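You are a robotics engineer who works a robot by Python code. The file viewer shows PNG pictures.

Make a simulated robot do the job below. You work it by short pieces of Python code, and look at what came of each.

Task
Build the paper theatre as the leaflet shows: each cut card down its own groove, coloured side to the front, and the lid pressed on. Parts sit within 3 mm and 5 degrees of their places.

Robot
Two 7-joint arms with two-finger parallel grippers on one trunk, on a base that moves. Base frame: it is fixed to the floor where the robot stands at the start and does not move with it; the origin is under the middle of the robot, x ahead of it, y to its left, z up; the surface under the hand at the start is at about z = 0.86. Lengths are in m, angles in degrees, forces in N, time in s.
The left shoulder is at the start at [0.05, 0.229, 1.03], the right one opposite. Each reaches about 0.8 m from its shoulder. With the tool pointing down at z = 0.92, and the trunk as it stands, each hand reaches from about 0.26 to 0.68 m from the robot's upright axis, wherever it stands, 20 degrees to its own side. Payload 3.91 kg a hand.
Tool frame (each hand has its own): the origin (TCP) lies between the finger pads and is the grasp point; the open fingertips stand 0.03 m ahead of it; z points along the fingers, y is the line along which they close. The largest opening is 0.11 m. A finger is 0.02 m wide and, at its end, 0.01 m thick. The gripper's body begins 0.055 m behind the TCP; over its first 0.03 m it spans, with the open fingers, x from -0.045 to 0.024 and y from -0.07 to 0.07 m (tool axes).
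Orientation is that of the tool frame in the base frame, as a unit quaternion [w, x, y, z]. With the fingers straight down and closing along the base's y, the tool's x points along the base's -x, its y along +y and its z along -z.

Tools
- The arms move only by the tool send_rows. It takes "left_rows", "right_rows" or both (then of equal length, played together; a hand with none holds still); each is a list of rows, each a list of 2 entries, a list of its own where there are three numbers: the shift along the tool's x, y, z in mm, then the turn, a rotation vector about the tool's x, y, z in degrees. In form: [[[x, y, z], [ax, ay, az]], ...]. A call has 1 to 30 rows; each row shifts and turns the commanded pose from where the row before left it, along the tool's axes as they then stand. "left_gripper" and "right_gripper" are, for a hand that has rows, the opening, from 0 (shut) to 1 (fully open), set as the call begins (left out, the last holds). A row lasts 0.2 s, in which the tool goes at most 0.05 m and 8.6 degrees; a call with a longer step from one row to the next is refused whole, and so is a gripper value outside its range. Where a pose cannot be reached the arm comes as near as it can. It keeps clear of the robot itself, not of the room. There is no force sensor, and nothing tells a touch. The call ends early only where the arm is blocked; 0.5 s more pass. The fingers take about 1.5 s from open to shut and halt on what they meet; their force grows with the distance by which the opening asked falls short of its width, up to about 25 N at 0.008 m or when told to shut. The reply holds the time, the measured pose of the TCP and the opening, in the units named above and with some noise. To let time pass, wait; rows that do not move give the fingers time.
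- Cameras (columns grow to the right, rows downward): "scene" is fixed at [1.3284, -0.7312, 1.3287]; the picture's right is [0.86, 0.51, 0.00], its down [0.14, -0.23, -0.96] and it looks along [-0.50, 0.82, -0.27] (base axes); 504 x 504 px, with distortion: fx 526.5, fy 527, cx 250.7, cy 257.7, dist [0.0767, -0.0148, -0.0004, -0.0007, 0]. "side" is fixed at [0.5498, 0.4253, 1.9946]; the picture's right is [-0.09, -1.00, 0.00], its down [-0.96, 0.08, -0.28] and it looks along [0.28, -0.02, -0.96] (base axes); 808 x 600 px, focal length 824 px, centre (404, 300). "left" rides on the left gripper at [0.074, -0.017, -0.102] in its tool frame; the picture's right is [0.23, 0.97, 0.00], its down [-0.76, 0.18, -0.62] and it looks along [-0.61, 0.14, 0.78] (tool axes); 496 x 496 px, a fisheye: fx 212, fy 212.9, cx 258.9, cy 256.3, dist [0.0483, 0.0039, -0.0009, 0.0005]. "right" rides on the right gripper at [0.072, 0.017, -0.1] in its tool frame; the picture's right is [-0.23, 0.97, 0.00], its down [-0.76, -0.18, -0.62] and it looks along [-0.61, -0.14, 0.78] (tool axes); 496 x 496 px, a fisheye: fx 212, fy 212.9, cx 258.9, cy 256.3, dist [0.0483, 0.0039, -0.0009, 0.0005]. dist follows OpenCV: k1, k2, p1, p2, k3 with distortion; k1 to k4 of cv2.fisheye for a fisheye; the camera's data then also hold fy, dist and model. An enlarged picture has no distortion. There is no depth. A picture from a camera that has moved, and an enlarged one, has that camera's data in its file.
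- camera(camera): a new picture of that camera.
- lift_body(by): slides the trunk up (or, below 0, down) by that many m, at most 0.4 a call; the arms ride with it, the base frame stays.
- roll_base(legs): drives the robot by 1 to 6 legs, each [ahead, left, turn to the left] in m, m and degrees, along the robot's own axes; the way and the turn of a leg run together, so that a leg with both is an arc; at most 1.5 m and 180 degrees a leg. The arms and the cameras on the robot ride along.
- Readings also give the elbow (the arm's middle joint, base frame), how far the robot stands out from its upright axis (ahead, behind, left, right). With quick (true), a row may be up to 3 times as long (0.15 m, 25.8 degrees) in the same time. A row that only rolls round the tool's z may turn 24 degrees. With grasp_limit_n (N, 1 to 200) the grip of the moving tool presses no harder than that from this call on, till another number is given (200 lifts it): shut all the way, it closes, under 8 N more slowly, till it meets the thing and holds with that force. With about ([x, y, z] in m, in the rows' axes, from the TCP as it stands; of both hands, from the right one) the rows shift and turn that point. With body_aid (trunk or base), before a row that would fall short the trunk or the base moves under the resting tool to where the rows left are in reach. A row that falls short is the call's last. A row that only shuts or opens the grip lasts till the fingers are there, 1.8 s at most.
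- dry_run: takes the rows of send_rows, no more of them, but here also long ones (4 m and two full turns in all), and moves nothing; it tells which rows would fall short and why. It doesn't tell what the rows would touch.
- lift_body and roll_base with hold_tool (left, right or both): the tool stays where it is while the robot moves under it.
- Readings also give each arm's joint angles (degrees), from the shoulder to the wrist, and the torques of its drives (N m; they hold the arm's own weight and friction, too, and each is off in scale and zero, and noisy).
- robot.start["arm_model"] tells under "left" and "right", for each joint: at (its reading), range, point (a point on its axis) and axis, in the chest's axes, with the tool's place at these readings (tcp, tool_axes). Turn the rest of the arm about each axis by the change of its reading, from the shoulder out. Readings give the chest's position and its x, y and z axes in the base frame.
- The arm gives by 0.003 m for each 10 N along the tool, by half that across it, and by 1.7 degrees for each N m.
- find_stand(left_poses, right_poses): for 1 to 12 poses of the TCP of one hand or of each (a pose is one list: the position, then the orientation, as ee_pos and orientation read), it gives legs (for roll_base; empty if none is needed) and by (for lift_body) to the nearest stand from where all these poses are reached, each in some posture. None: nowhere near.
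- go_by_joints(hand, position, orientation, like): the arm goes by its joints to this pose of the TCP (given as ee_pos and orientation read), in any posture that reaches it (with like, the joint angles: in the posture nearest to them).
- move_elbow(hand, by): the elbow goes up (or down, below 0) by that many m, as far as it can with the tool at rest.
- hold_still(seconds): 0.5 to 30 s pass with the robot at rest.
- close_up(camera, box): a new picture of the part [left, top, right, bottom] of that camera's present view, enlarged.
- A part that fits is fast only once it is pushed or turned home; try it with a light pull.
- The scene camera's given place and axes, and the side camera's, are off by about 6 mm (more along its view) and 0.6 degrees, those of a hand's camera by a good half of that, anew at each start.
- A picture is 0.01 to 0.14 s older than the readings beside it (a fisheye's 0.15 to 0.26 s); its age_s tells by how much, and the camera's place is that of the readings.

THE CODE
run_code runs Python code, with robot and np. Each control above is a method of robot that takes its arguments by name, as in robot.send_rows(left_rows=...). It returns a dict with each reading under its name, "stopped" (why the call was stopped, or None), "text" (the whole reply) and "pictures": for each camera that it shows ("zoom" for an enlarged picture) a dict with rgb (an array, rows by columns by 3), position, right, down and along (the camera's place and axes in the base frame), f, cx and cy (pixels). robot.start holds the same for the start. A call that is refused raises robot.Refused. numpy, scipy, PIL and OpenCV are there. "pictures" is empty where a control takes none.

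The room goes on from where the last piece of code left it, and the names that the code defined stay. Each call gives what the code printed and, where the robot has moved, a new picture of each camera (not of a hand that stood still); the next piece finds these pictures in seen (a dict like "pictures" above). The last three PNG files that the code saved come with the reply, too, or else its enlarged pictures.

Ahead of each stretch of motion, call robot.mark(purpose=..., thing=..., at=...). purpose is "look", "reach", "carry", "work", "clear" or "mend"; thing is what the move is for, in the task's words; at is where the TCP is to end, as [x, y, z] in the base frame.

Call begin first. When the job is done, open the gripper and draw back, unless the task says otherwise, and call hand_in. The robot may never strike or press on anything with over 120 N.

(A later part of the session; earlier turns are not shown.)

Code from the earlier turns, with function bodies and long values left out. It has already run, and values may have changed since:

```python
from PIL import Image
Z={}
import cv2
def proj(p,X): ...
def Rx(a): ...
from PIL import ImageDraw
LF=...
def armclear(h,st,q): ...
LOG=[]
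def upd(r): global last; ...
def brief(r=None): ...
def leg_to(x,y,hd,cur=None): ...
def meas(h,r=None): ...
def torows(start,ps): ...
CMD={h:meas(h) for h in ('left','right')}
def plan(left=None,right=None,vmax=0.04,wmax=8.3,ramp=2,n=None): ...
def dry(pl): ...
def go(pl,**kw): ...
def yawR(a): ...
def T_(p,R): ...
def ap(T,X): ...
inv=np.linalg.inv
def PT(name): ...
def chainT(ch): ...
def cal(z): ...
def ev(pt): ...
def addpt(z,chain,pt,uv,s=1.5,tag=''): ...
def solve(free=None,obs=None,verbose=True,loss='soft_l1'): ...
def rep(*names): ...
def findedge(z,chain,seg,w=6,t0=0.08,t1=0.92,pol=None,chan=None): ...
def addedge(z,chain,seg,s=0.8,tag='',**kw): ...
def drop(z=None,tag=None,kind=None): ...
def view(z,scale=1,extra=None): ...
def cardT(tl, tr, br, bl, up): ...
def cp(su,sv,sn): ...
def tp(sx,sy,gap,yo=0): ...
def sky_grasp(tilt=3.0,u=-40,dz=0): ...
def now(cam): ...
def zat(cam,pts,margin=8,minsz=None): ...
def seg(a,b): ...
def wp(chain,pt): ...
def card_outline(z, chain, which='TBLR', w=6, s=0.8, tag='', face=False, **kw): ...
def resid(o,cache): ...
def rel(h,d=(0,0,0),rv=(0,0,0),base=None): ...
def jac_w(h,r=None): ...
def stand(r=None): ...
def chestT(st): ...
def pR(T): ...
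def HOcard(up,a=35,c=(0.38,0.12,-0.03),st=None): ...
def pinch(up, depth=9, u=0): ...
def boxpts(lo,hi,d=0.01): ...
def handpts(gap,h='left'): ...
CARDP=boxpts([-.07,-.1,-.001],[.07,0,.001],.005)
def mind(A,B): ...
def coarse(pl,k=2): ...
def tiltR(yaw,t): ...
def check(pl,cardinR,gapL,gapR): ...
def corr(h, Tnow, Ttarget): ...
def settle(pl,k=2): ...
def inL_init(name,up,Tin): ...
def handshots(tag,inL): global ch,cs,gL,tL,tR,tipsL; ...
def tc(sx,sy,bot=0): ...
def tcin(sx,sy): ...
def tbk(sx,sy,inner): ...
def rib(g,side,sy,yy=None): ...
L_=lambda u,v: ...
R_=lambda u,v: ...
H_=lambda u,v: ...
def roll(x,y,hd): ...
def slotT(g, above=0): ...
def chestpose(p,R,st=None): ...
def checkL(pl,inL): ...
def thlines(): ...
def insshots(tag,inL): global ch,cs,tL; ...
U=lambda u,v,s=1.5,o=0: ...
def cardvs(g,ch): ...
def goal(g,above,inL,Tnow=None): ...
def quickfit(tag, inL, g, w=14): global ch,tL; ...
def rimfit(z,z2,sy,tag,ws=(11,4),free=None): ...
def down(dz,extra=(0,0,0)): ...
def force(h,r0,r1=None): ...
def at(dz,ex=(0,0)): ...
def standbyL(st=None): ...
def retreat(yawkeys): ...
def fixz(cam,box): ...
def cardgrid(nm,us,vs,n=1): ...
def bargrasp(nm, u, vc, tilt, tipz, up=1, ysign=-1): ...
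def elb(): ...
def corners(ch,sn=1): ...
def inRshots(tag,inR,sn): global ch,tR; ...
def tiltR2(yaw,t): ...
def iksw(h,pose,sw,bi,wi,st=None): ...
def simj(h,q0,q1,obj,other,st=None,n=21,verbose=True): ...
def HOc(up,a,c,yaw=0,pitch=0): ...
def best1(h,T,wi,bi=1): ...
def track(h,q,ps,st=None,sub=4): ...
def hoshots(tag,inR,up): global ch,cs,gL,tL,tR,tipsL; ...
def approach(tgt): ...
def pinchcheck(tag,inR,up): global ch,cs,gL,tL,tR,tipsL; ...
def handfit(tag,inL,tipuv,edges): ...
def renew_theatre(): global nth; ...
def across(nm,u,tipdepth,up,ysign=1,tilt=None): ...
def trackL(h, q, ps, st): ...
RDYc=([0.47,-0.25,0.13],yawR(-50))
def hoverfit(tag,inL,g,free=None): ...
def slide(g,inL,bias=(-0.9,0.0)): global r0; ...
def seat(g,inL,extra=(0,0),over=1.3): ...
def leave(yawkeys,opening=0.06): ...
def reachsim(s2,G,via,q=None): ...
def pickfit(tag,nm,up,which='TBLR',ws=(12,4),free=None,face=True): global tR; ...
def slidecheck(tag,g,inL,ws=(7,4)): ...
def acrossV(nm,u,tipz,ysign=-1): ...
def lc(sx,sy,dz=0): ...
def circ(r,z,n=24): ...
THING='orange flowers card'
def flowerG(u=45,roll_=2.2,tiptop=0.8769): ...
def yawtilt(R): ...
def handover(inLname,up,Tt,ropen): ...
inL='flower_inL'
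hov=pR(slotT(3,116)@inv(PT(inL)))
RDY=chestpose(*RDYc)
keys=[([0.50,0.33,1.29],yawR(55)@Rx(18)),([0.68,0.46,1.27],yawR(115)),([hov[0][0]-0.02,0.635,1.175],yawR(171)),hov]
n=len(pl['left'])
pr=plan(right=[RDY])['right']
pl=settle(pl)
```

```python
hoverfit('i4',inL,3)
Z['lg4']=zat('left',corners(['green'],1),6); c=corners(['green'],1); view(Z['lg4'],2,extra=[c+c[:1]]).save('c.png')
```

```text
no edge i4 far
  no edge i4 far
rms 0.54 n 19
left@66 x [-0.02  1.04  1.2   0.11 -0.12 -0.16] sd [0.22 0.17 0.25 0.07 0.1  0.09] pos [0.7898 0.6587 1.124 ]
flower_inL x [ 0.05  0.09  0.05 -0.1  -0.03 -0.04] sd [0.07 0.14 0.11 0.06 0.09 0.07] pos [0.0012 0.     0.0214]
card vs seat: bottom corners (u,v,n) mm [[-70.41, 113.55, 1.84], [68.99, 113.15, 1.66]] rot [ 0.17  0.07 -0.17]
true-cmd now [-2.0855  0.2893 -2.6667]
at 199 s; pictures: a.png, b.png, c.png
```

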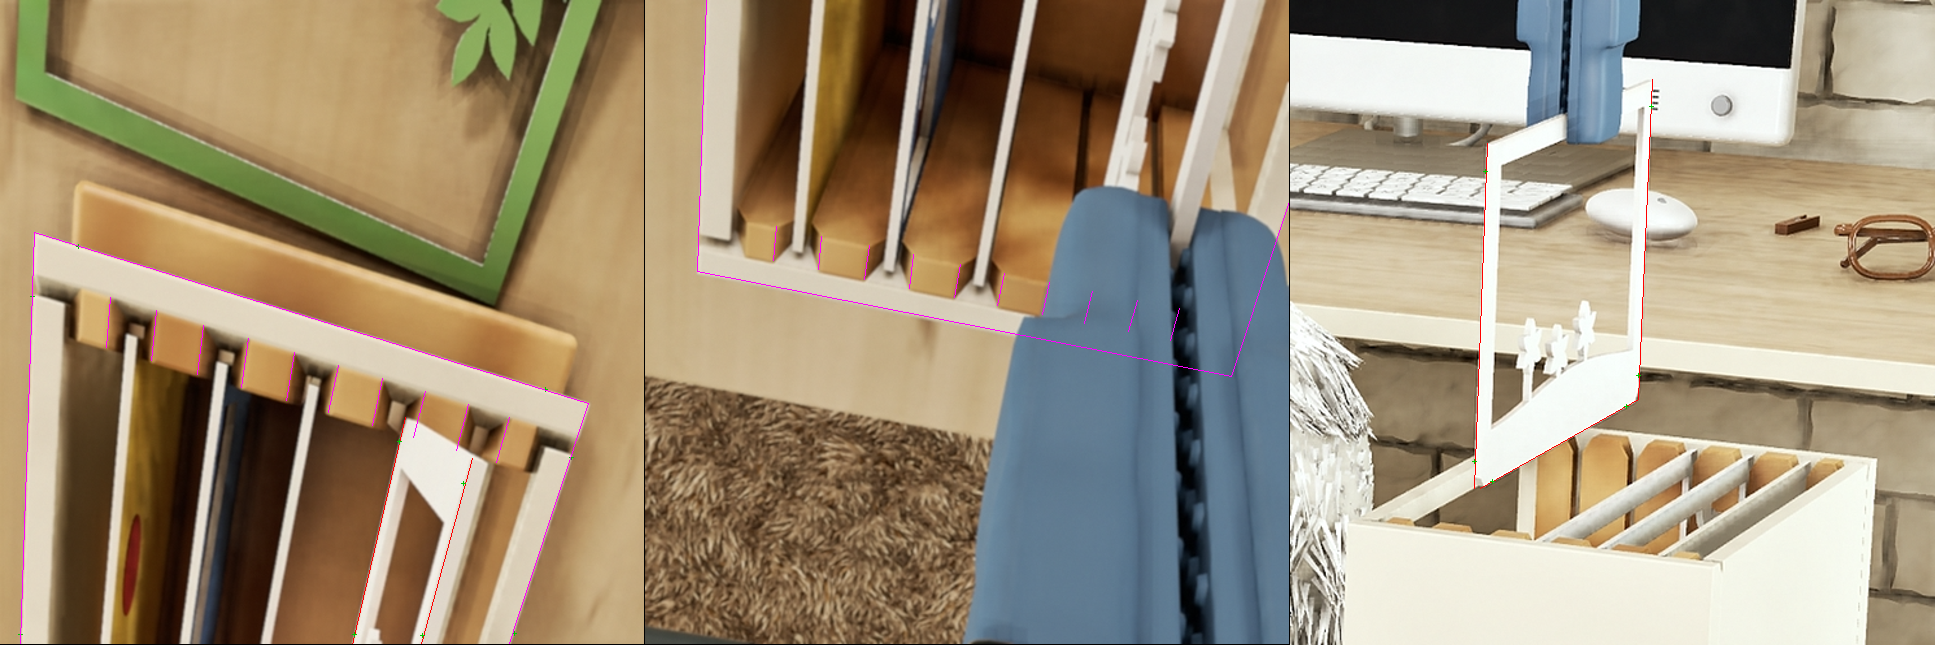

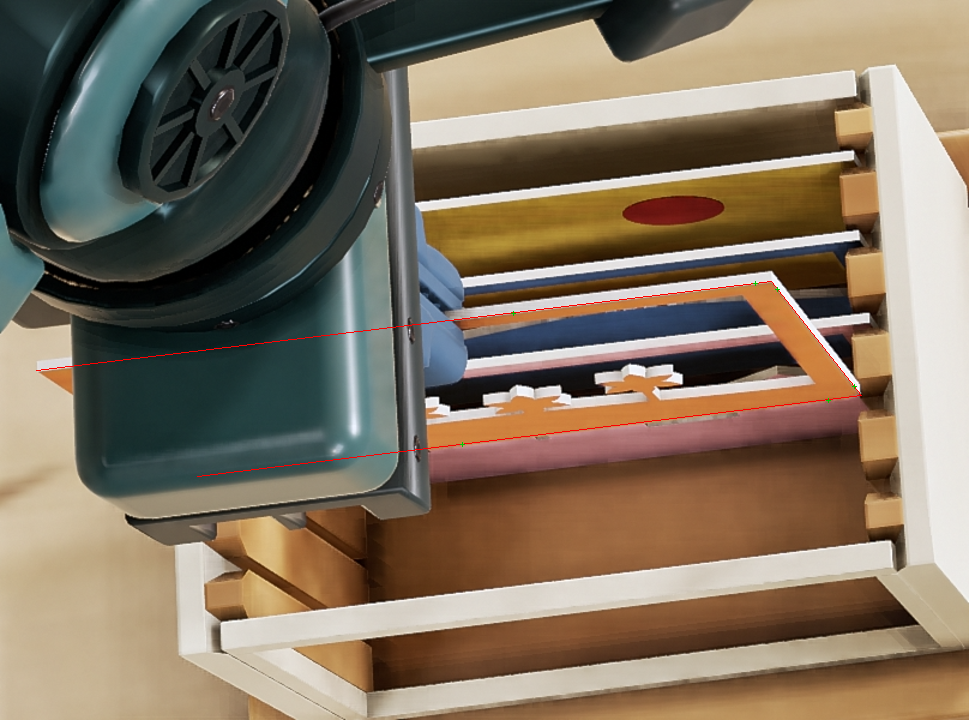

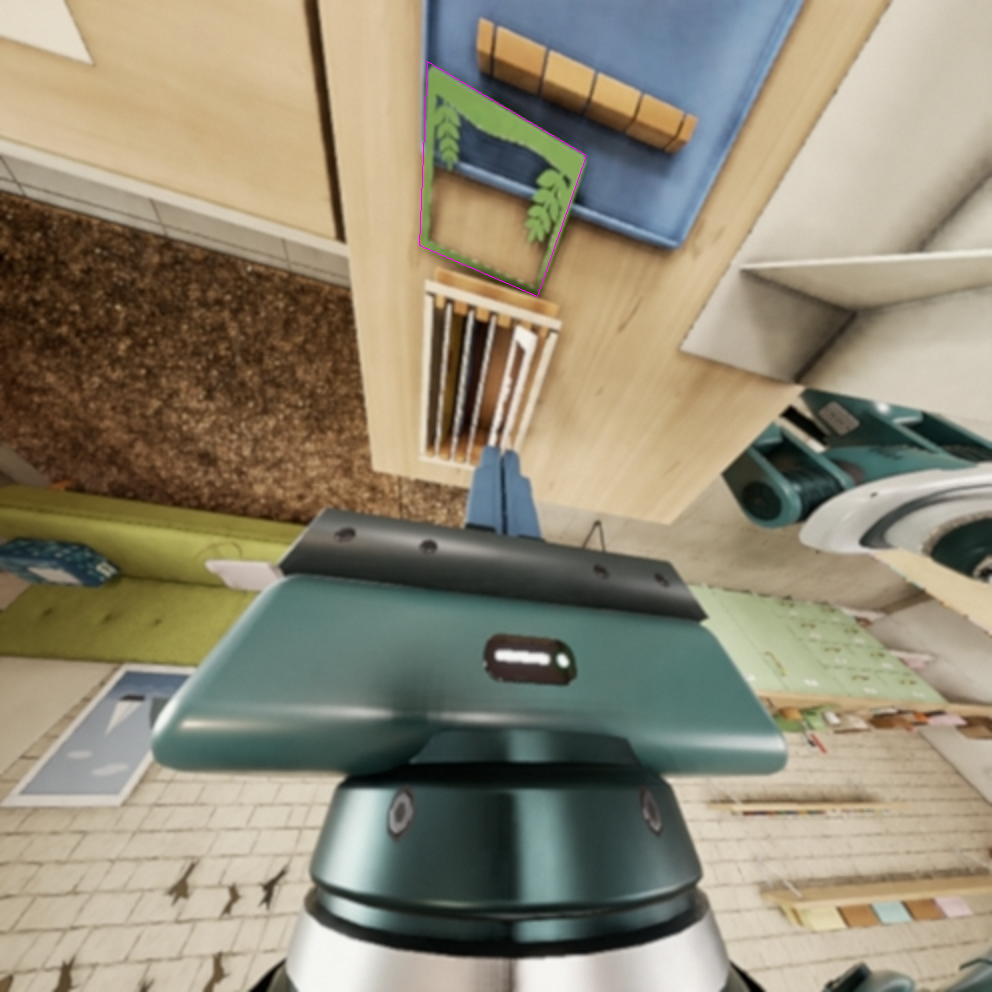

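```python
slide(3,inL,bias=(0.1,0))
slidecheck('s4',3,inL)
```

```text
left meas-cmd mm [-0.5  0.2 -2.5] deg [ 0.05  0.4  -0.09]
t 202.2 stopped None base [0.0469, 0.6175, -63.5] chest [0.0477, 0.6186, 1.2383]
left [0.7933, 0.658, 1.0238] [0.004, 0.72, -0.694, -0.002] gap 0.0009 
   q [13.4, 103.1, -37.7, 70.7, 111.3, -72.7, 127.1] elbow [0.5503, 0.8099, 1.2973] tq [4.67, 15.54, 5.0, -2.69, -0.28, 0.63, 0.05]
right [0.033, 0.0847, 1.3662] [0.0, 0.979, -0.204, -0.002] gap 0.1099 
   q [134.9, 35.0, -104.0, 68.2, -60.0, 115.1, -4.6] elbow [-0.1936, 0.2269, 1.4208] tq [11.74, -2.84, 4.6, -2.71, 0.01, 0.0, 0.02]
(array([-3.8,  0.2,  1. ]), array([ 1.26,  0.75, -0.47, -0.18, -0.39,  0.64,  0.05]))
rms 0.18 n 6
card vs seat: bottom corners (u,v,n) mm [[-69.64, 14.12, 0.32], [69.76, 14.41, 0.31]] rot [-0.6   0.    0.12]
top centre [-0.14 14.26 -0.73] true-cmd now [-0.9097  0.8145 -1.4059]
at 202 s; pictures: scene, left, side, a.png
```

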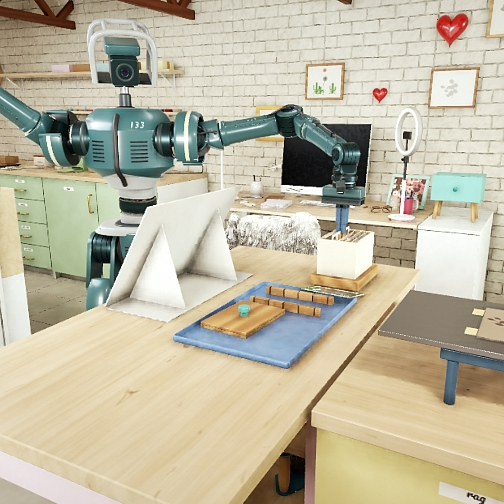

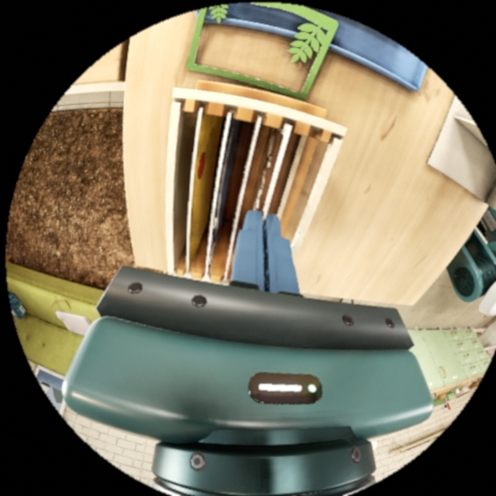

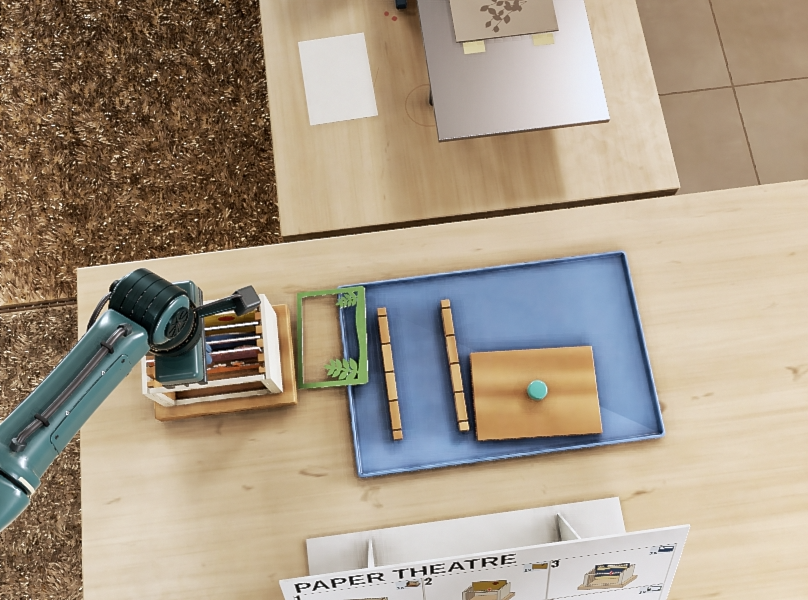

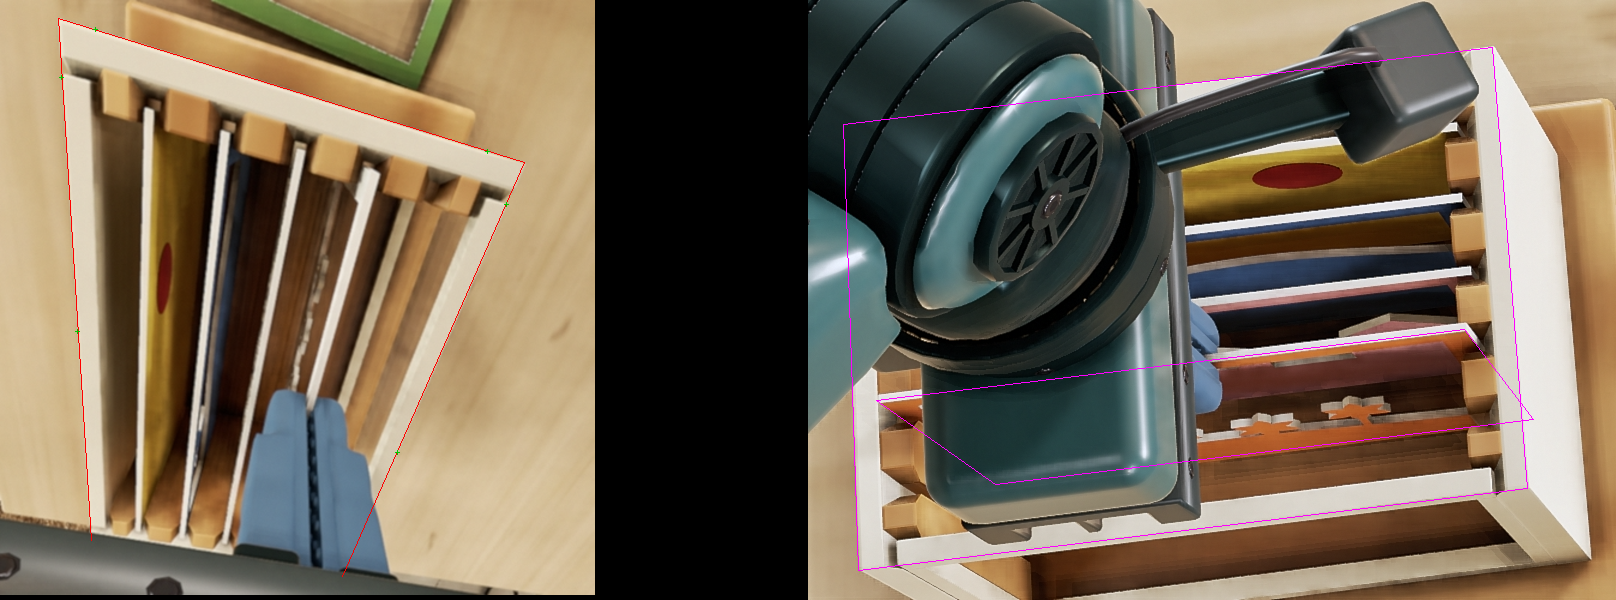

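```python
seat(3,inL,extra=(-0.9,0),over=1.3)
slidecheck('t4',3,inL)
```

```text
left meas-cmd mm [ 0.2 -1.1  0.8] deg [0.05 0.08 0.08]
(array([0.1, 0.2, 3.3]), array([-0.08, -0.82, -1.37,  1.06,  0.01,  0.05,  0.05])) (array([ 3.8, -0. ,  2.2]), array([-1.34, -1.57, -0.9 ,  1.24,  0.4 , -0.59,  0.  ]))
rms 0.09 n 6
card vs seat: bottom corners (u,v,n) mm [[-68.99, -0.09, 1.15], [70.41, 0.19, 0.97]] rot [-0.27  0.08  0.11]
top centre [0.51 0.05 0.58] true-cmd now [-0.6962  0.2767 -0.0568]
at 204 s; pictures: scene, left, side, a.png
```

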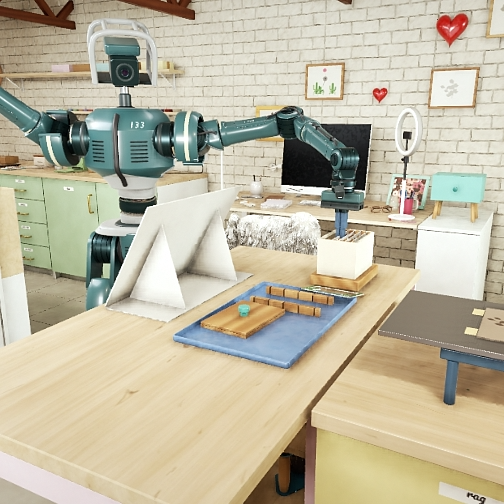

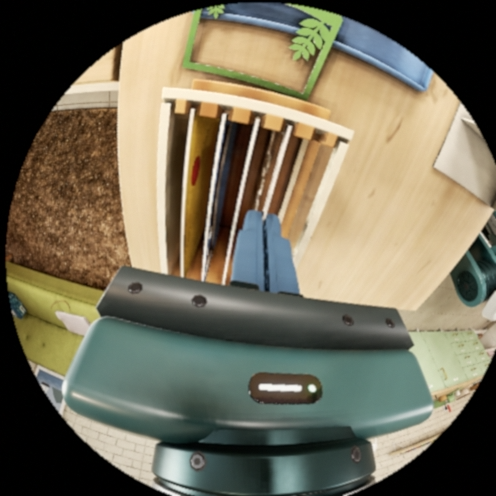

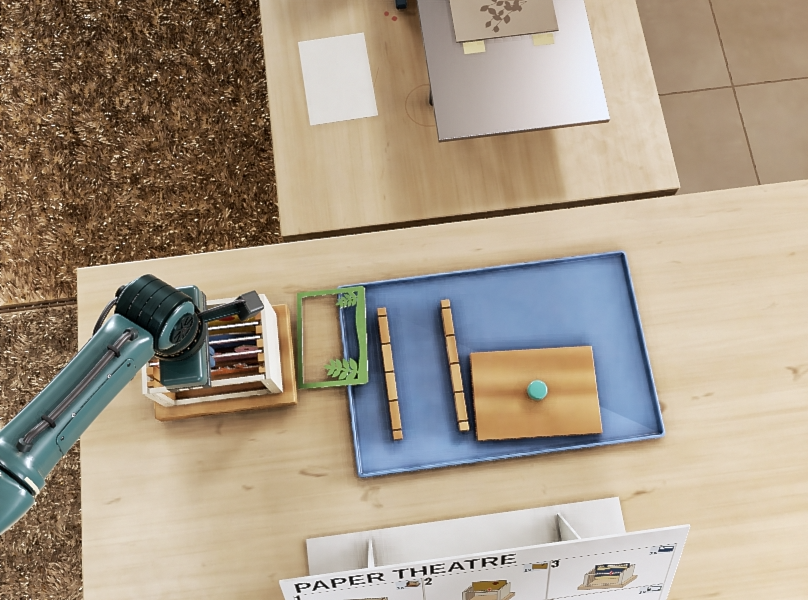

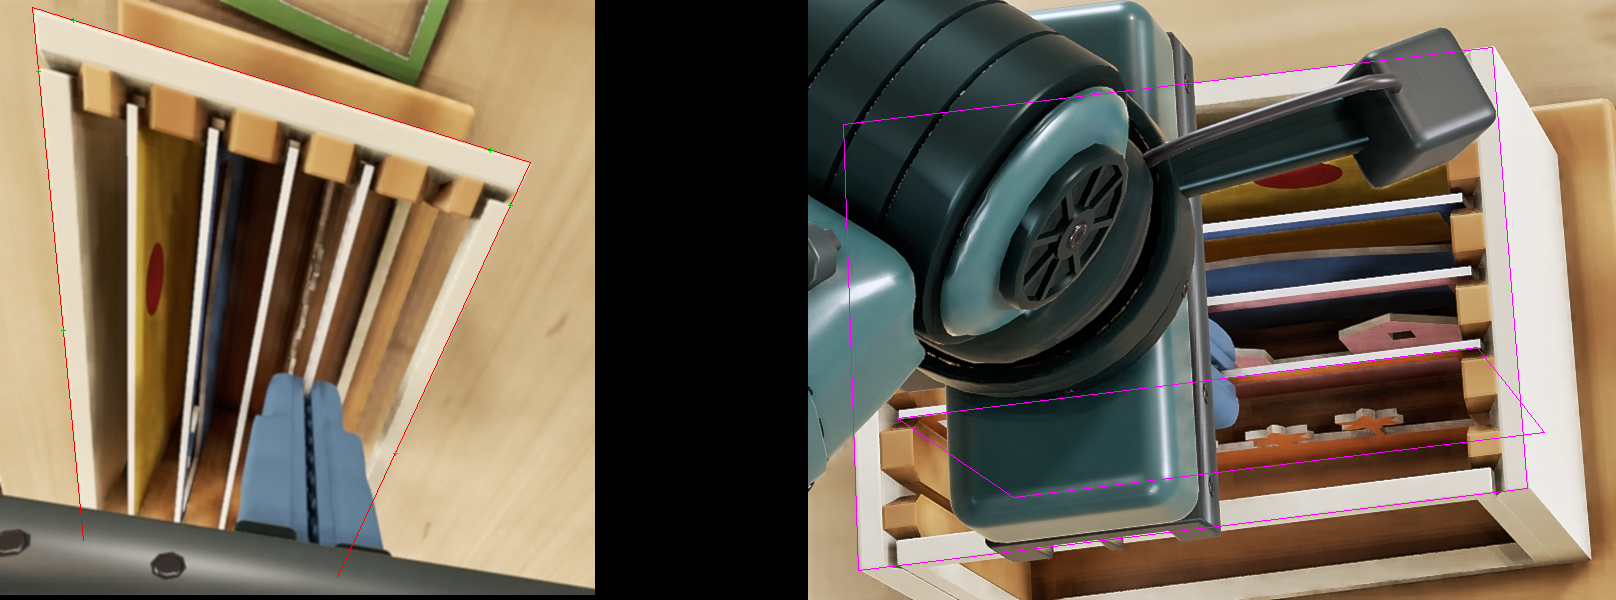

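```python
leave([([0.72,0.52,1.19],yawR(125)),([0.52,0.38,1.27],yawR(55)@Rx(18))])
```

```text
end [-25. 119.  49. 104. 153. -78.  35.] 0.0 leaflet 0.102 0.064
29 rows: every row is in reach
left meas-cmd mm [ 1.6  0.7 -1.1] deg [-0.22  0.24 -0.15]
t 210.4 stopped None base [0.0469, 0.6175, -63.5] chest [0.0486, 0.6169, 1.2387]
left [0.416, 0.3775, 1.303] [-0.181, 0.495, 0.797, -0.293] gap 0.0059 
   q [-24.8, 118.0, 47.9, 104.3, 153.1, -78.0, 34.2] elbow [0.5499, 0.7233, 1.3795] tq [7.02, 6.47, 5.55, -2.9, 0.61, 0.46, 0.04]
right [0.0335, 0.0848, 1.3663] [0.0, 0.979, -0.204, -0.002] gap 0.1099 
   q [134.8, 35.2, -104.0, 68.6, -60.0, 114.8, -4.5] elbow [-0.1954, 0.2287, 1.4219] tq [11.71, -2.51, 4.58, -2.64, 0.03, -0.03, 0.03]
rms 0.93 n 4
th x [ 0.23 -0.04  0.   -0.    0.    0.05] sd [0.07 0.09 0.02 0.01 0.01 0.06] pos [0.8101 0.6579 0.9898]
at 210 s; pictures: scene, left, side, b.png
```

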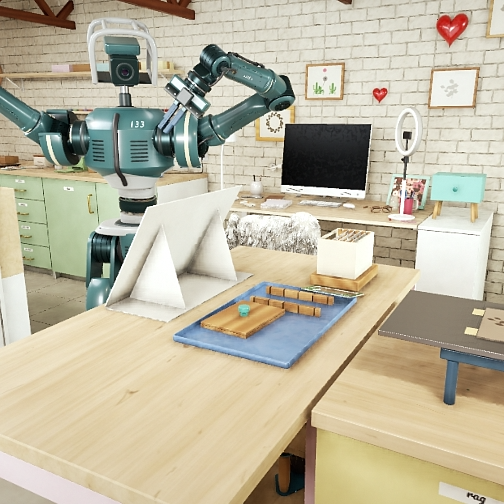

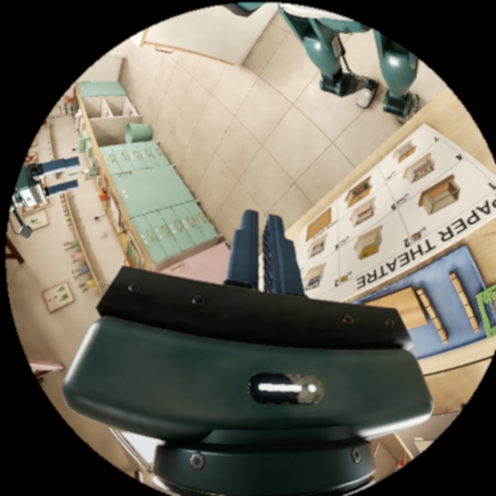

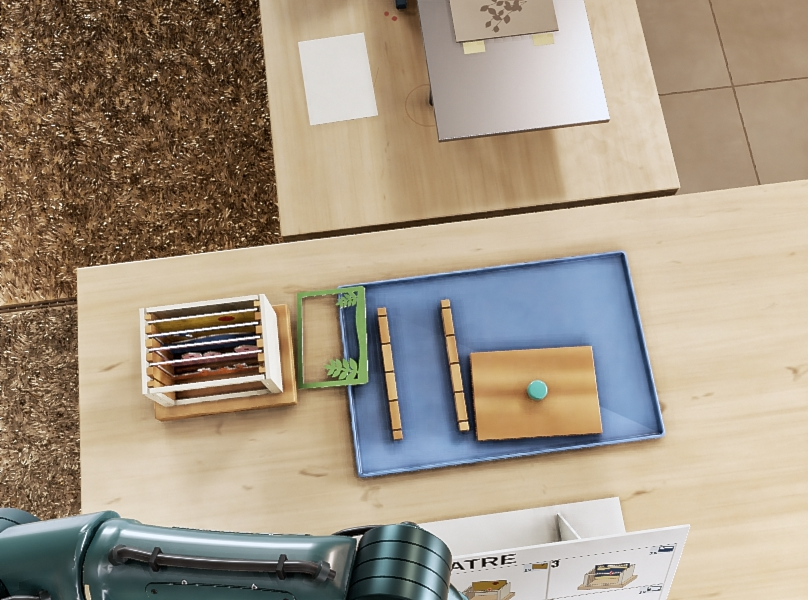

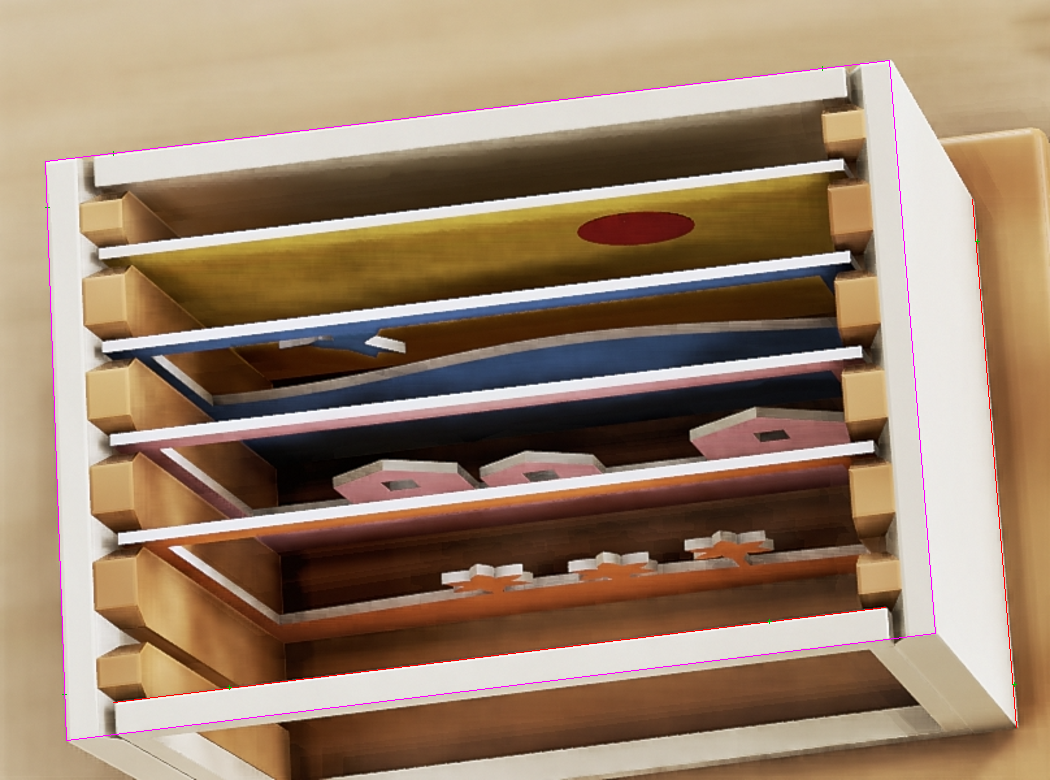

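```python
cs=corners(['green'],1); print(np.round(cs,4)); print(PT('green'))
Z['f5s']=zat('side',cs,22); Z['f5c']=zat('scene',cs,10)
ex=[cs+cs[:1]]
for z in (Z['f5s'],Z['f5c'],Z['lg4']): card_outline(z,['green'],'TBLR',w=3,face=True,tag='f5 ')
solve(free=['green']); rep('green'); cs=corners(['green'],1); print(np.round(cs,4))
view(Z['f5s'],1.5).save('a.png'); view(Z['f5c'],2.2).save('b.png')
```

```text
[[0.9049 0.553  0.8642]
 [0.901  0.4547 0.8829]
 [0.7619 0.4597 0.8804]
 [0.7658 0.558  0.8617]]
[[ 0.9992  0.0387 -0.0111  0.8353]
 [-0.0359  0.9817  0.187   0.5553]
 [ 0.0182 -0.1865  0.9823  0.8621]
 [ 0.      0.      0.      1.    ]]
rms 1.42 n 26
  big f5 T [1.9 2.4]
  big f5 B [1.5 2.2]
  big f5 L [0.3 2.8]
  big f5 R [-0.1  2.5]
  big f5 T [-1.3 -3.7]
  big f5 R [ 0.2 -2.2]
green x [-1.67  0.33  9.39  1.37  0.75  0.77] sd [0.1  0.11 0.2  0.2  0.14 0.07] pos [0.8354 0.5554 0.8617]
[[0.9049 0.5531 0.8638]
 [0.9011 0.4548 0.8826]
 [0.762  0.4598 0.8799]
 [0.7659 0.5581 0.8612]]
at 210 s; pictures: a.png, b.png
```

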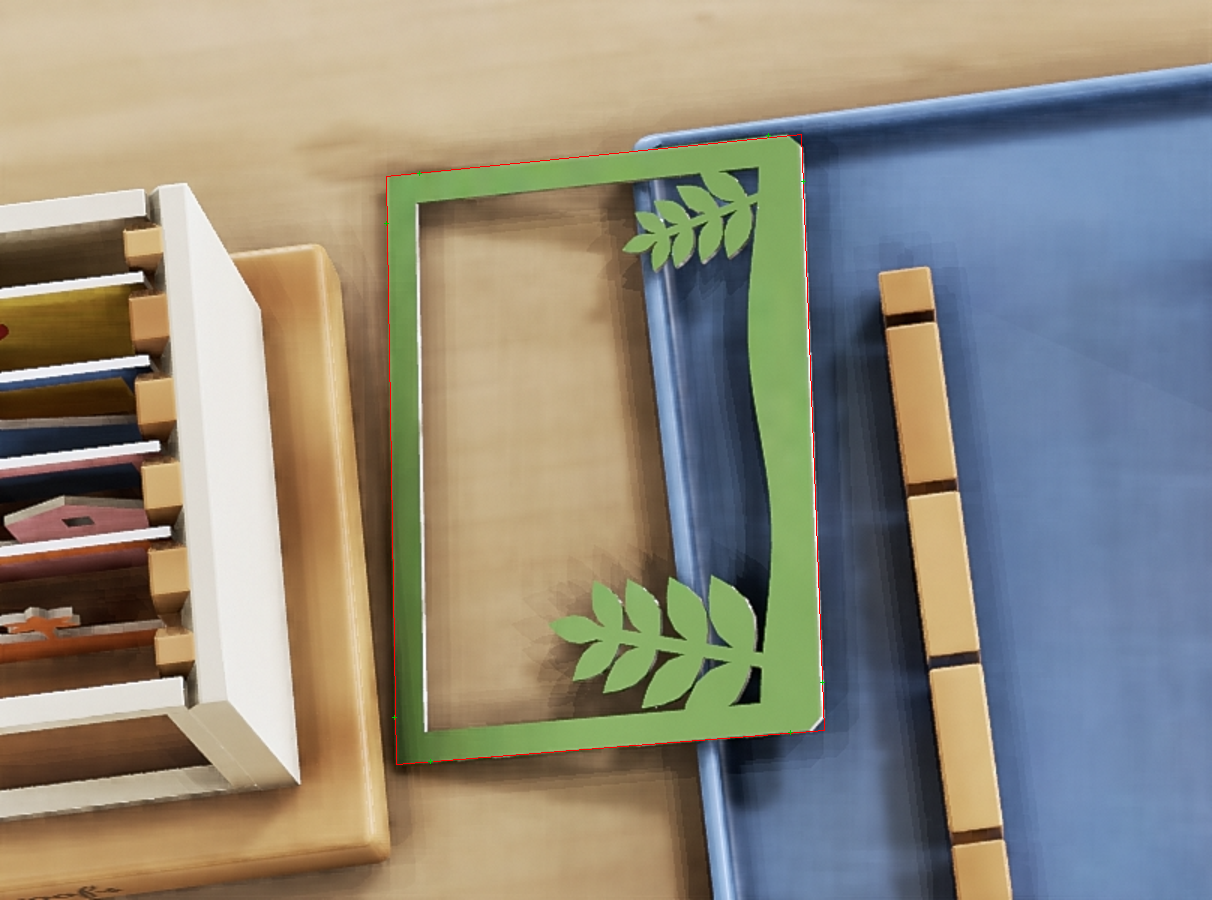

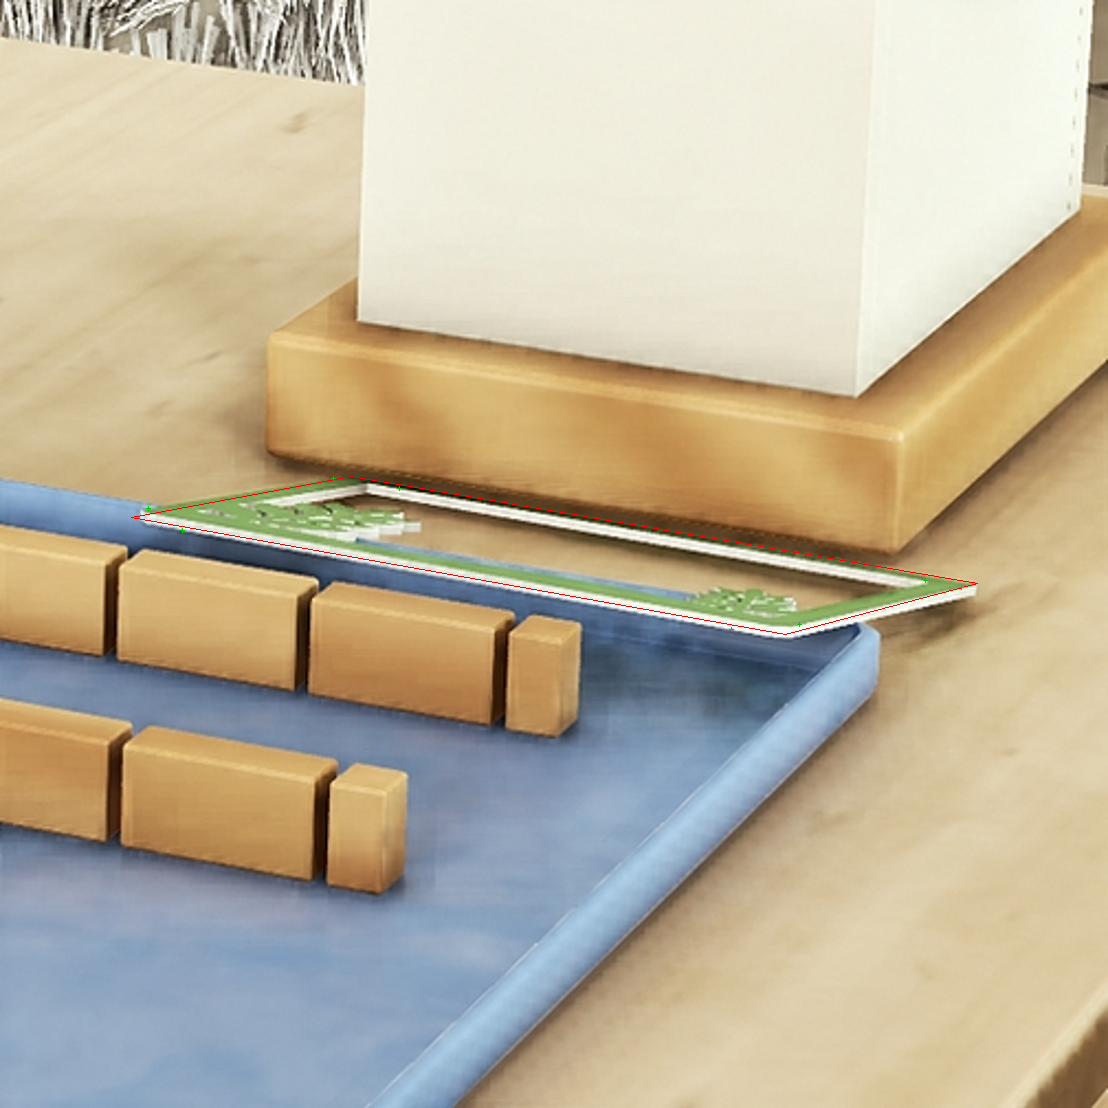

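```python
def cardrect(z,chain,u0,u1,v0,v1,res=0.125,n=0.9,grid=5):
    us=np.arange(u0,u1,res); vs=np.arange(v1,v0,-res); Uu,Vv=np.meshgrid(us,vs)
    P=ap(chainT(chain),np.stack([Uu.ravel(),Vv.ravel(),np.full(Uu.size,n)],1)*1e-3); uv=proj(cal(z),P).astype(np.float32)-0.5
    I=Image.fromarray(cv2.remap(z['rgb'],uv[:,0].reshape(Uu.shape),uv[:,1].reshape(Uu.shape),cv2.INTER_CUBIC)); d=ImageDraw.Draw(I)
    for u in np.arange(np.ceil(u0/10)*10,u1,10): x=(u-u0)/res; d.line([(x,0),(x,I.height)],fill=(255,0,0)); d.text((x+2,2),'%d'%u,fill=(0,0,0))
    for v in np.arange(np.ceil(v0/grid)*grid,v1,grid): y=(v1-v)/res; d.line([(0,y),(I.width,y)],fill=(255,0,0)); d.text((2,y+1),'%d'%v,fill=(0,0,0))
    return I
Z['f5s2']=zat('side',[ap(PT('green'),np.array(p)*1e-3) for p in([-55,-55,0],[55,-55,0],[-55,-130,0],[55,-130,0])],4)
cardrect(Z['f5s2'],['green'],-55,55,-132,-55,res=0.09).save('a.png')
```

```text
at 210 s; pictures: a.png
```

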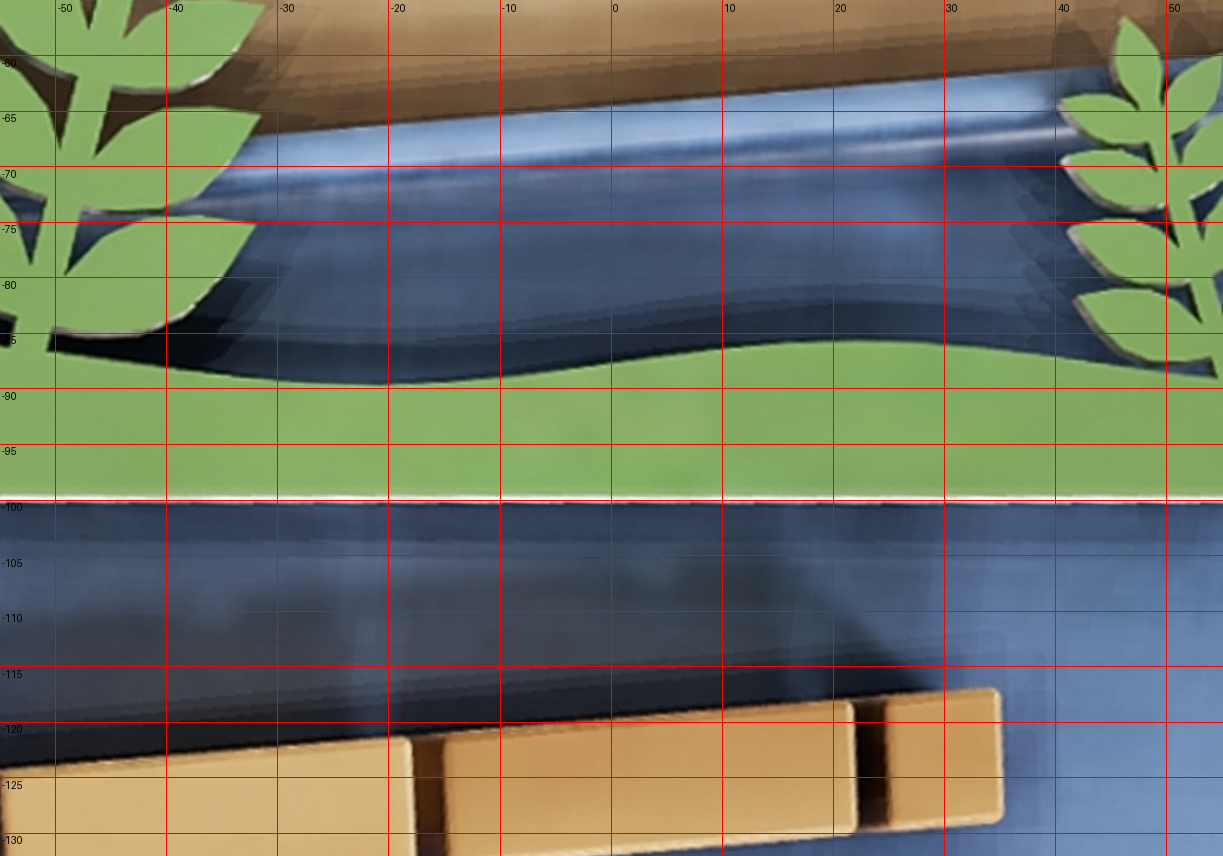

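```python
THING='green ferns card'
qr=last['right_joint angles']; THp=ap(PT('th'),boxpts([-.055,-.08,-.1],[.055,.08,0]))
for tilt in (10.7,6):
    G=bargrasp('green',-18,-94.6,tilt,0.8725,up=1,ysign=-1); print(tilt,G[0].round(4),yawtilt(G[1]),'theatre',round(mind(ap(T_(*G),handpts(0.02,'right')),THp),3))
    for s2 in [(0.06,0.62,48),(0.06,0.62,53),(0.06,0.58,48),(0.06,0.58,53),(0.06,0.52,53),(0.06,0.66,50),(0.06,0.72,45),(0.06,0.72,52),(0.06,0.78,45)]:
        s=tuple(s2)+tuple(stand()[3:])
        print('  ',s2,reachsim(s,G,[(np.array([0.73,0.57,1.24]),yawR(-55))]))
```

```text
10.7 [0.8135 0.4675 0.902 ] (np.float64(-92.3), np.float64(-10.7), np.float64(1.1)) theatre 0.019
   (0.06, 0.62, 48) (array([  93.,   67., -135.,   51.,  -71.,   64.,   31.]), np.float64(0.0), np.float64(0.048))
   (0.06, 0.62, 53) (array([ 100.,   75., -142.,   55.,  -72.,   62.,   31.]), np.float64(0.0), np.float64(0.054))
   (0.06, 0.58, 48) (array([  91.,   63., -130.,   50.,  -73.,   65.,   34.]), np.float64(0.0), np.float64(0.044))
   (0.06, 0.58, 53) (array([  98.,   71., -140.,   55.,  -71.,   63.,   35.]), np.float64(0.0), np.float64(0.054))
   (0.06, 0.52, 53) (array([  92.,   65., -131.,   53.,  -73.,   66.,   40.]), np.float64(0.0), np.float64(0.046))
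   (0.06, 0.66, 50) (array([  98.,   74., -142.,   52.,  -69.,   62.,   26.]), np.float64(0.0), np.float64(0.052))
   (0.06, 0.72, 45) (array([  92.,   69., -140.,   44.,  -63.,   61.,   17.]), np.float64(0.0), np.float64(0.044))
   (0.06, 0.72, 52) (array([  98.,   82., -142.,   49.,  -69.,   61.,   17.]), np.float64(0.0475), np.float64(0.014))
   (0.06, 0.78, 45) (array([  87.,   71., -139.,   35.,  -56.,   61.,    6.]), np.float64(0.0231), np.float64(0.033))
6 [0.8134 0.4657 0.9023] (np.float64(-92.2), np.float64(-6.0), np.float64(1.1)) theatre 0.029
   (0.06, 0.62, 48) (array([  94.,   69., -135.,   52.,  -67.,   61.,   27.]), np.float64(0.0), np.float64(0.049))
   (0.06, 0.62, 53) (array([ 101.,   78., -142.,   55.,  -68.,   60.,   27.]), np.float64(0.0), np.float64(0.054))
   (0.06, 0.58, 48) (array([  91.,   66., -130.,   52.,  -69.,   63.,   31.]), np.float64(0.0), np.float64(0.045))
   (0.06, 0.58, 53) (array([ 100.,   73., -142.,   56.,  -68.,   60.,   32.]), np.float64(0.0), np.float64(0.056))
   (0.06, 0.52, 53) (array([  93.,   68., -132.,   54.,  -70.,   63.,   37.]), np.float64(0.0), np.float64(0.048))
   (0.06, 0.66, 50) (array([  99.,   76., -142.,   52.,  -65.,   60.,   22.]), np.float64(0.0), np.float64(0.052))
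   (0.06, 0.72, 45) (array([  92.,   70., -140.,   43.,  -58.,   60.,   12.]), np.float64(0.0), np.float64(0.043))
   (0.06, 0.72, 52) (array([  98.,   83., -142.,   47.,  -64.,   60.,   12.]), np.float64(0.047), np.float64(0.007))
   (0.06, 0.78, 45) (array([  85.,   72., -139.,   33.,  -49.,   62.,   -0.]), np.float64(0.0196), np.float64(0.03))
at 210 s; pictures: none, as the robot has not moved
```

```python
prev=None
for i,r in enumerate(LOG):
    b=np.round(r['robot x, y, heading'],3).tolist() if 'robot x, y, heading' in r else None
    if b and (prev is None or abs(b[2]-prev[2])>1 or abs(b[1]-prev[1])>0.005): print(i,b,r.get('stopped')); prev=b
print('flower pick clearance',armclear('right',(0.0688,0.2136,51.4,1.2362),[96.4, 76.6, -126.6, 72.7, -76.3, 60.6, 35.0]))
print({k:v for k,v in last.items() if 'stand' in k or 'out' in k})
```

```text
0 [-0.003, 0.001, 0.0] None
1 [0.054, 0.1, 54.1] None
14 [0.051, 0.612, -66.2] None
25 [0.064, 0.529, 62.2] None
37 [0.049, 0.62, -62.6] None
42 [0.062, 0.315, 43.2] None
51 [0.055, 0.612, -65.2] None
56 [0.069, 0.211, 51.4] None
65 [0.047, 0.618, -63.5] None
flower pick clearance 0.08374630122174115
{"left joints allow a turn about the tool's z of": [220.0, -140.0], 'stands out': [0.563, 0.295, 0.567, 0.46]}
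at 210 s; pictures: none, as the robot has not moved
```

```python
G=bargrasp('green',-18,-94.6,8,0.8725,up=1,ysign=-1)
robot.mark(purpose='reach',thing=THING,at=G[0].round(3).tolist())
roll(0.06,0.59,49)
for h in CMD: CMD[h]=meas(h)
H0=(G[0]-0.028*G[1][:,2],G[1])
keys=[(np.array([0.72,0.58,1.24]),yawR(-52)),(G[0]-0.11*G[1][:,2]+[-0.005,-0.012,0],G[1]),H0]
pl=settle(plan(right=keys)); print(len(pl['right']))
Qs,err=trackL('right',last['right_joint angles'],pl['right'],stand()); print(Qs[-1].round(),round(err,4),round(min(armclear('right',stand(),q) for q in Qs),3),[round(min(mind(ap(T_(p,R),handpts(0.11,'right')),X) for p,R in pl['right']),3) for X in (LF,THp)])
print(np.round(Qs[::3]))
print(robot.dry_run(right_rows=torows(CMD['right'],pl['right']))['text'][:300])
```

```text
left meas-cmd [ 2.2 -0.7 -1.7] [-0.12 -0.05 -0.3 ]
right meas-cmd [ 2.4 -1.9 -2.5] [-0.16 -0.   -0.11]
t 215.9 stopped None base [0.0601, 0.5898, 52.7] chest [0.0617, 0.5907, 1.2391]
left [0.116, 1.0251, 1.3024] [0.151, -0.415, 0.843, -0.308] gap 0.0059 
   q [-24.7, 118.2, 47.9, 104.2, 153.0, -78.1, 34.4] elbow [-0.2519, 0.9943, 1.3821] tq [7.37, 7.59, 5.52, -3.28, 0.57, 0.34, 0.03]
right [0.5457, 0.8114, 1.3656] [0.001, 0.691, 0.723, -0.001] gap 0.1099 
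   q [134.8, 35.2, -104.0, 68.6, -60.0, 114.8, -4.5] elbow [0.5197, 0.5414, 1.4211] tq [11.73, -2.6, 4.62, -2.58, 0.01, -0.01, 0.01]
21
[ 107.   76. -142.   59.  -74.   66.   34.] 0.0 0.064 [np.float64(0.183), np.float64(0.025)]
[[ 135.   37. -105.   70.  -60.  115.   -3.]
 [ 141.   52. -112.   77.  -64.  115.    4.]
 [ 144.   66. -119.   81.  -73.  115.   12.]
 [ 144.   78. -124.   79.  -85.  111.   20.]
 [ 138.   86. -129.   75.  -93.  102.   25.]
 [ 124.   82. -139.   67.  -87.   82.   37.]
 [ 107.   76. -142.   59.  -74.   66.   34.]]
every row is in reach
at 216 s; pictures: scene, right, left, side
```

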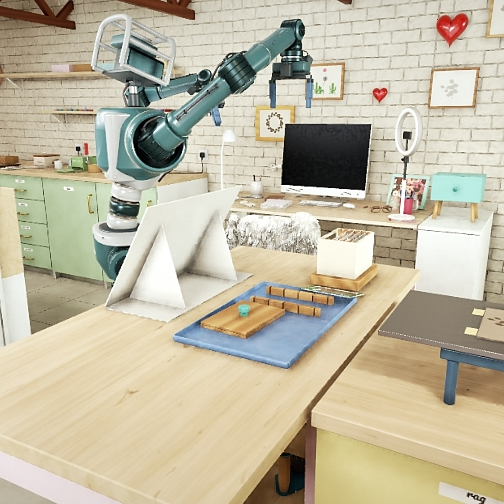

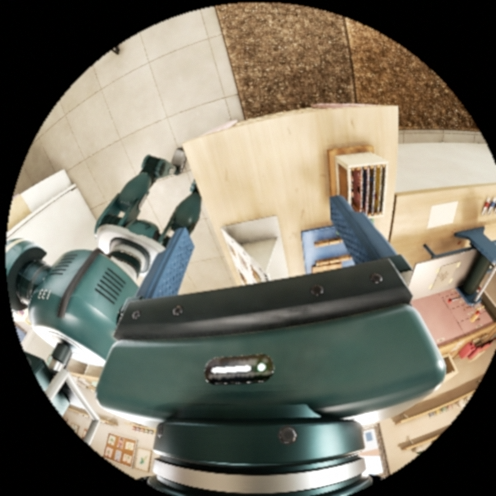

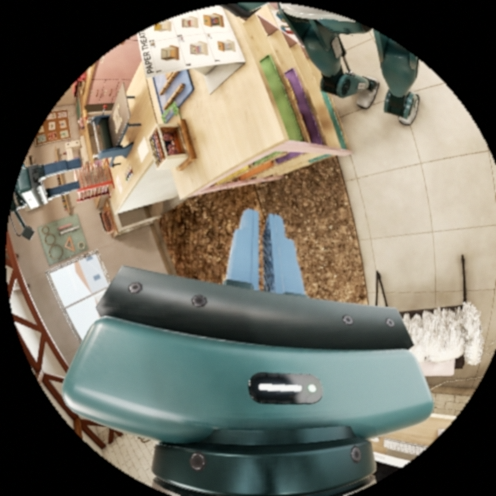

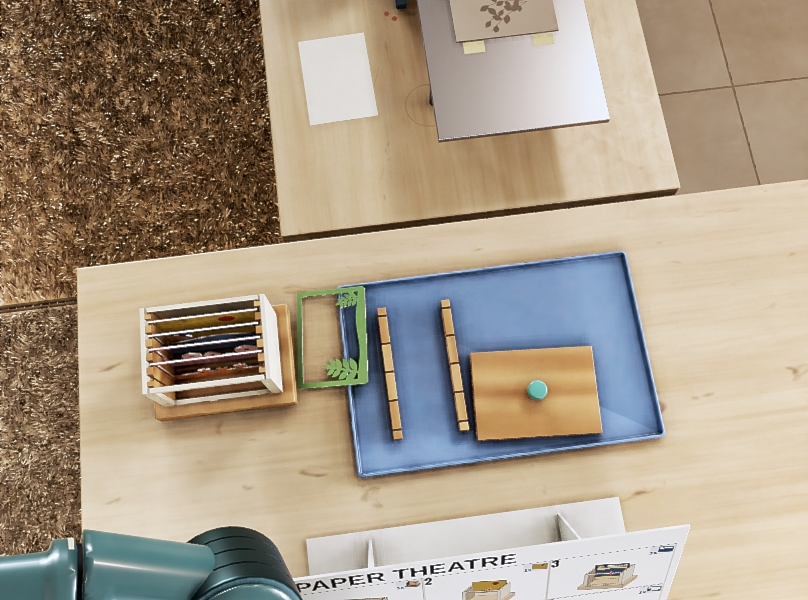

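```python
for via,yw in (([0.72,0.58,1.24],-52),([0.68,0.54,1.22],-52),([0.66,0.52,1.22],-60),([0.70,0.52,1.19],-60),([0.68,0.50,1.24],-60),([0.72,0.50,1.16],-70)):
    keys=[(np.array(via),yawR(yw)),(G[0]-0.11*G[1][:,2]+[-0.005,-0.012,0],G[1]),H0]
    pl=settle(plan(right=keys)); Qs,err=trackL('right',last['right_joint angles'],pl['right'],stand())
    print(via,len(Qs),np.max(Qs,0).round(),round(err,4),round(min(armclear('right',stand(),q) for q in Qs),3),[round(min(mind(ap(T_(p,R),handpts(0.11,'right')),X) for p,R in pl['right']),3) for X in (LF,THp)])
```

```text
[0.72, 0.58, 1.24] 21 [ 145.   86. -105.   81.  -60.  115.   37.] 0.0 0.064 [np.float64(0.183), np.float64(0.025)]
[0.68, 0.54, 1.22] 22 [ 167.   92. -104.   96.  -60.  115.   37.] 0.0131 0.05 [np.float64(0.128), np.float64(0.025)]
[0.66, 0.52, 1.22] 22 [ 167.   96. -104.   99.  -59.  115.   37.] 0.0402 0.031 [np.float64(0.114), np.float64(0.025)]
[0.7, 0.52, 1.19] 22 [ 166.   94. -104.   96.  -60.  115.   37.] 0.0149 0.043 [np.float64(0.127), np.float64(0.025)]
[0.68, 0.5, 1.24] 23 [ 165.   94. -105.   93.  -58.  115.   37.] 0.0557 0.043 [np.float64(0.139), np.float64(0.025)]
[0.72, 0.5, 1.16] 22 [ 167.   96. -104.   96.  -60.  115.   37.] 0.0175 0.031 [np.float64(0.126), np.float64(0.025)]
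at 216 s; pictures: none, as the robot has not moved
```

```python
for via,yw in (([0.75,0.62,1.22],-52),([0.76,0.60,1.20],-55),([0.74,0.66,1.22],-45),([0.77,0.58,1.18],-60),([0.78,0.58,1.20],-60)):
    keys=[(np.array(via),yawR(yw)),(G[0]-0.11*G[1][:,2]+[0.004,-0.012,0],G[1]),H0]
    pl=settle(plan(right=keys)); Qs,err=trackL('right',last['right_joint angles'],pl['right'],stand())
    print(via,len(Qs),np.max(Qs,0).round(),np.min(Qs,0)[3].round(),round(err,4),round(min(armclear('right',stand(),q) for q in Qs),3),[round(min(mind(ap(T_(p,R),handpts(0.11,'right')),X) for p,R in pl['right']),3) for X in (LF,THp)])
```

```text
[0.75, 0.62, 1.22] 21 [ 135.   82. -105.   71.  -61.  115.   36.] 59.0 0.0 0.058 [np.float64(0.21), np.float64(0.025)]
[0.76, 0.6, 1.2] 21 [ 135.   83. -105.   72.  -61.  115.   36.] 59.0 0.0 0.058 [np.float64(0.209), np.float64(0.025)]
[0.74, 0.66, 1.22] 21 [ 135.   82. -105.   71.  -61.  114.   36.] 59.0 0.0 0.058 [np.float64(0.207), np.float64(0.025)]
[0.77, 0.58, 1.18] 21 [ 136.   83. -105.   73.  -61.  115.   36.] 59.0 0.0 0.058 [np.float64(0.21), np.float64(0.025)]
[0.78, 0.58, 1.2] 22 [ 136.   82. -105.   70.  -61.  115.   36.] 59.0 0.0 0.059 [np.float64(0.221), np.float64(0.025)]
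at 216 s; pictures: none, as the robot has not moved
```

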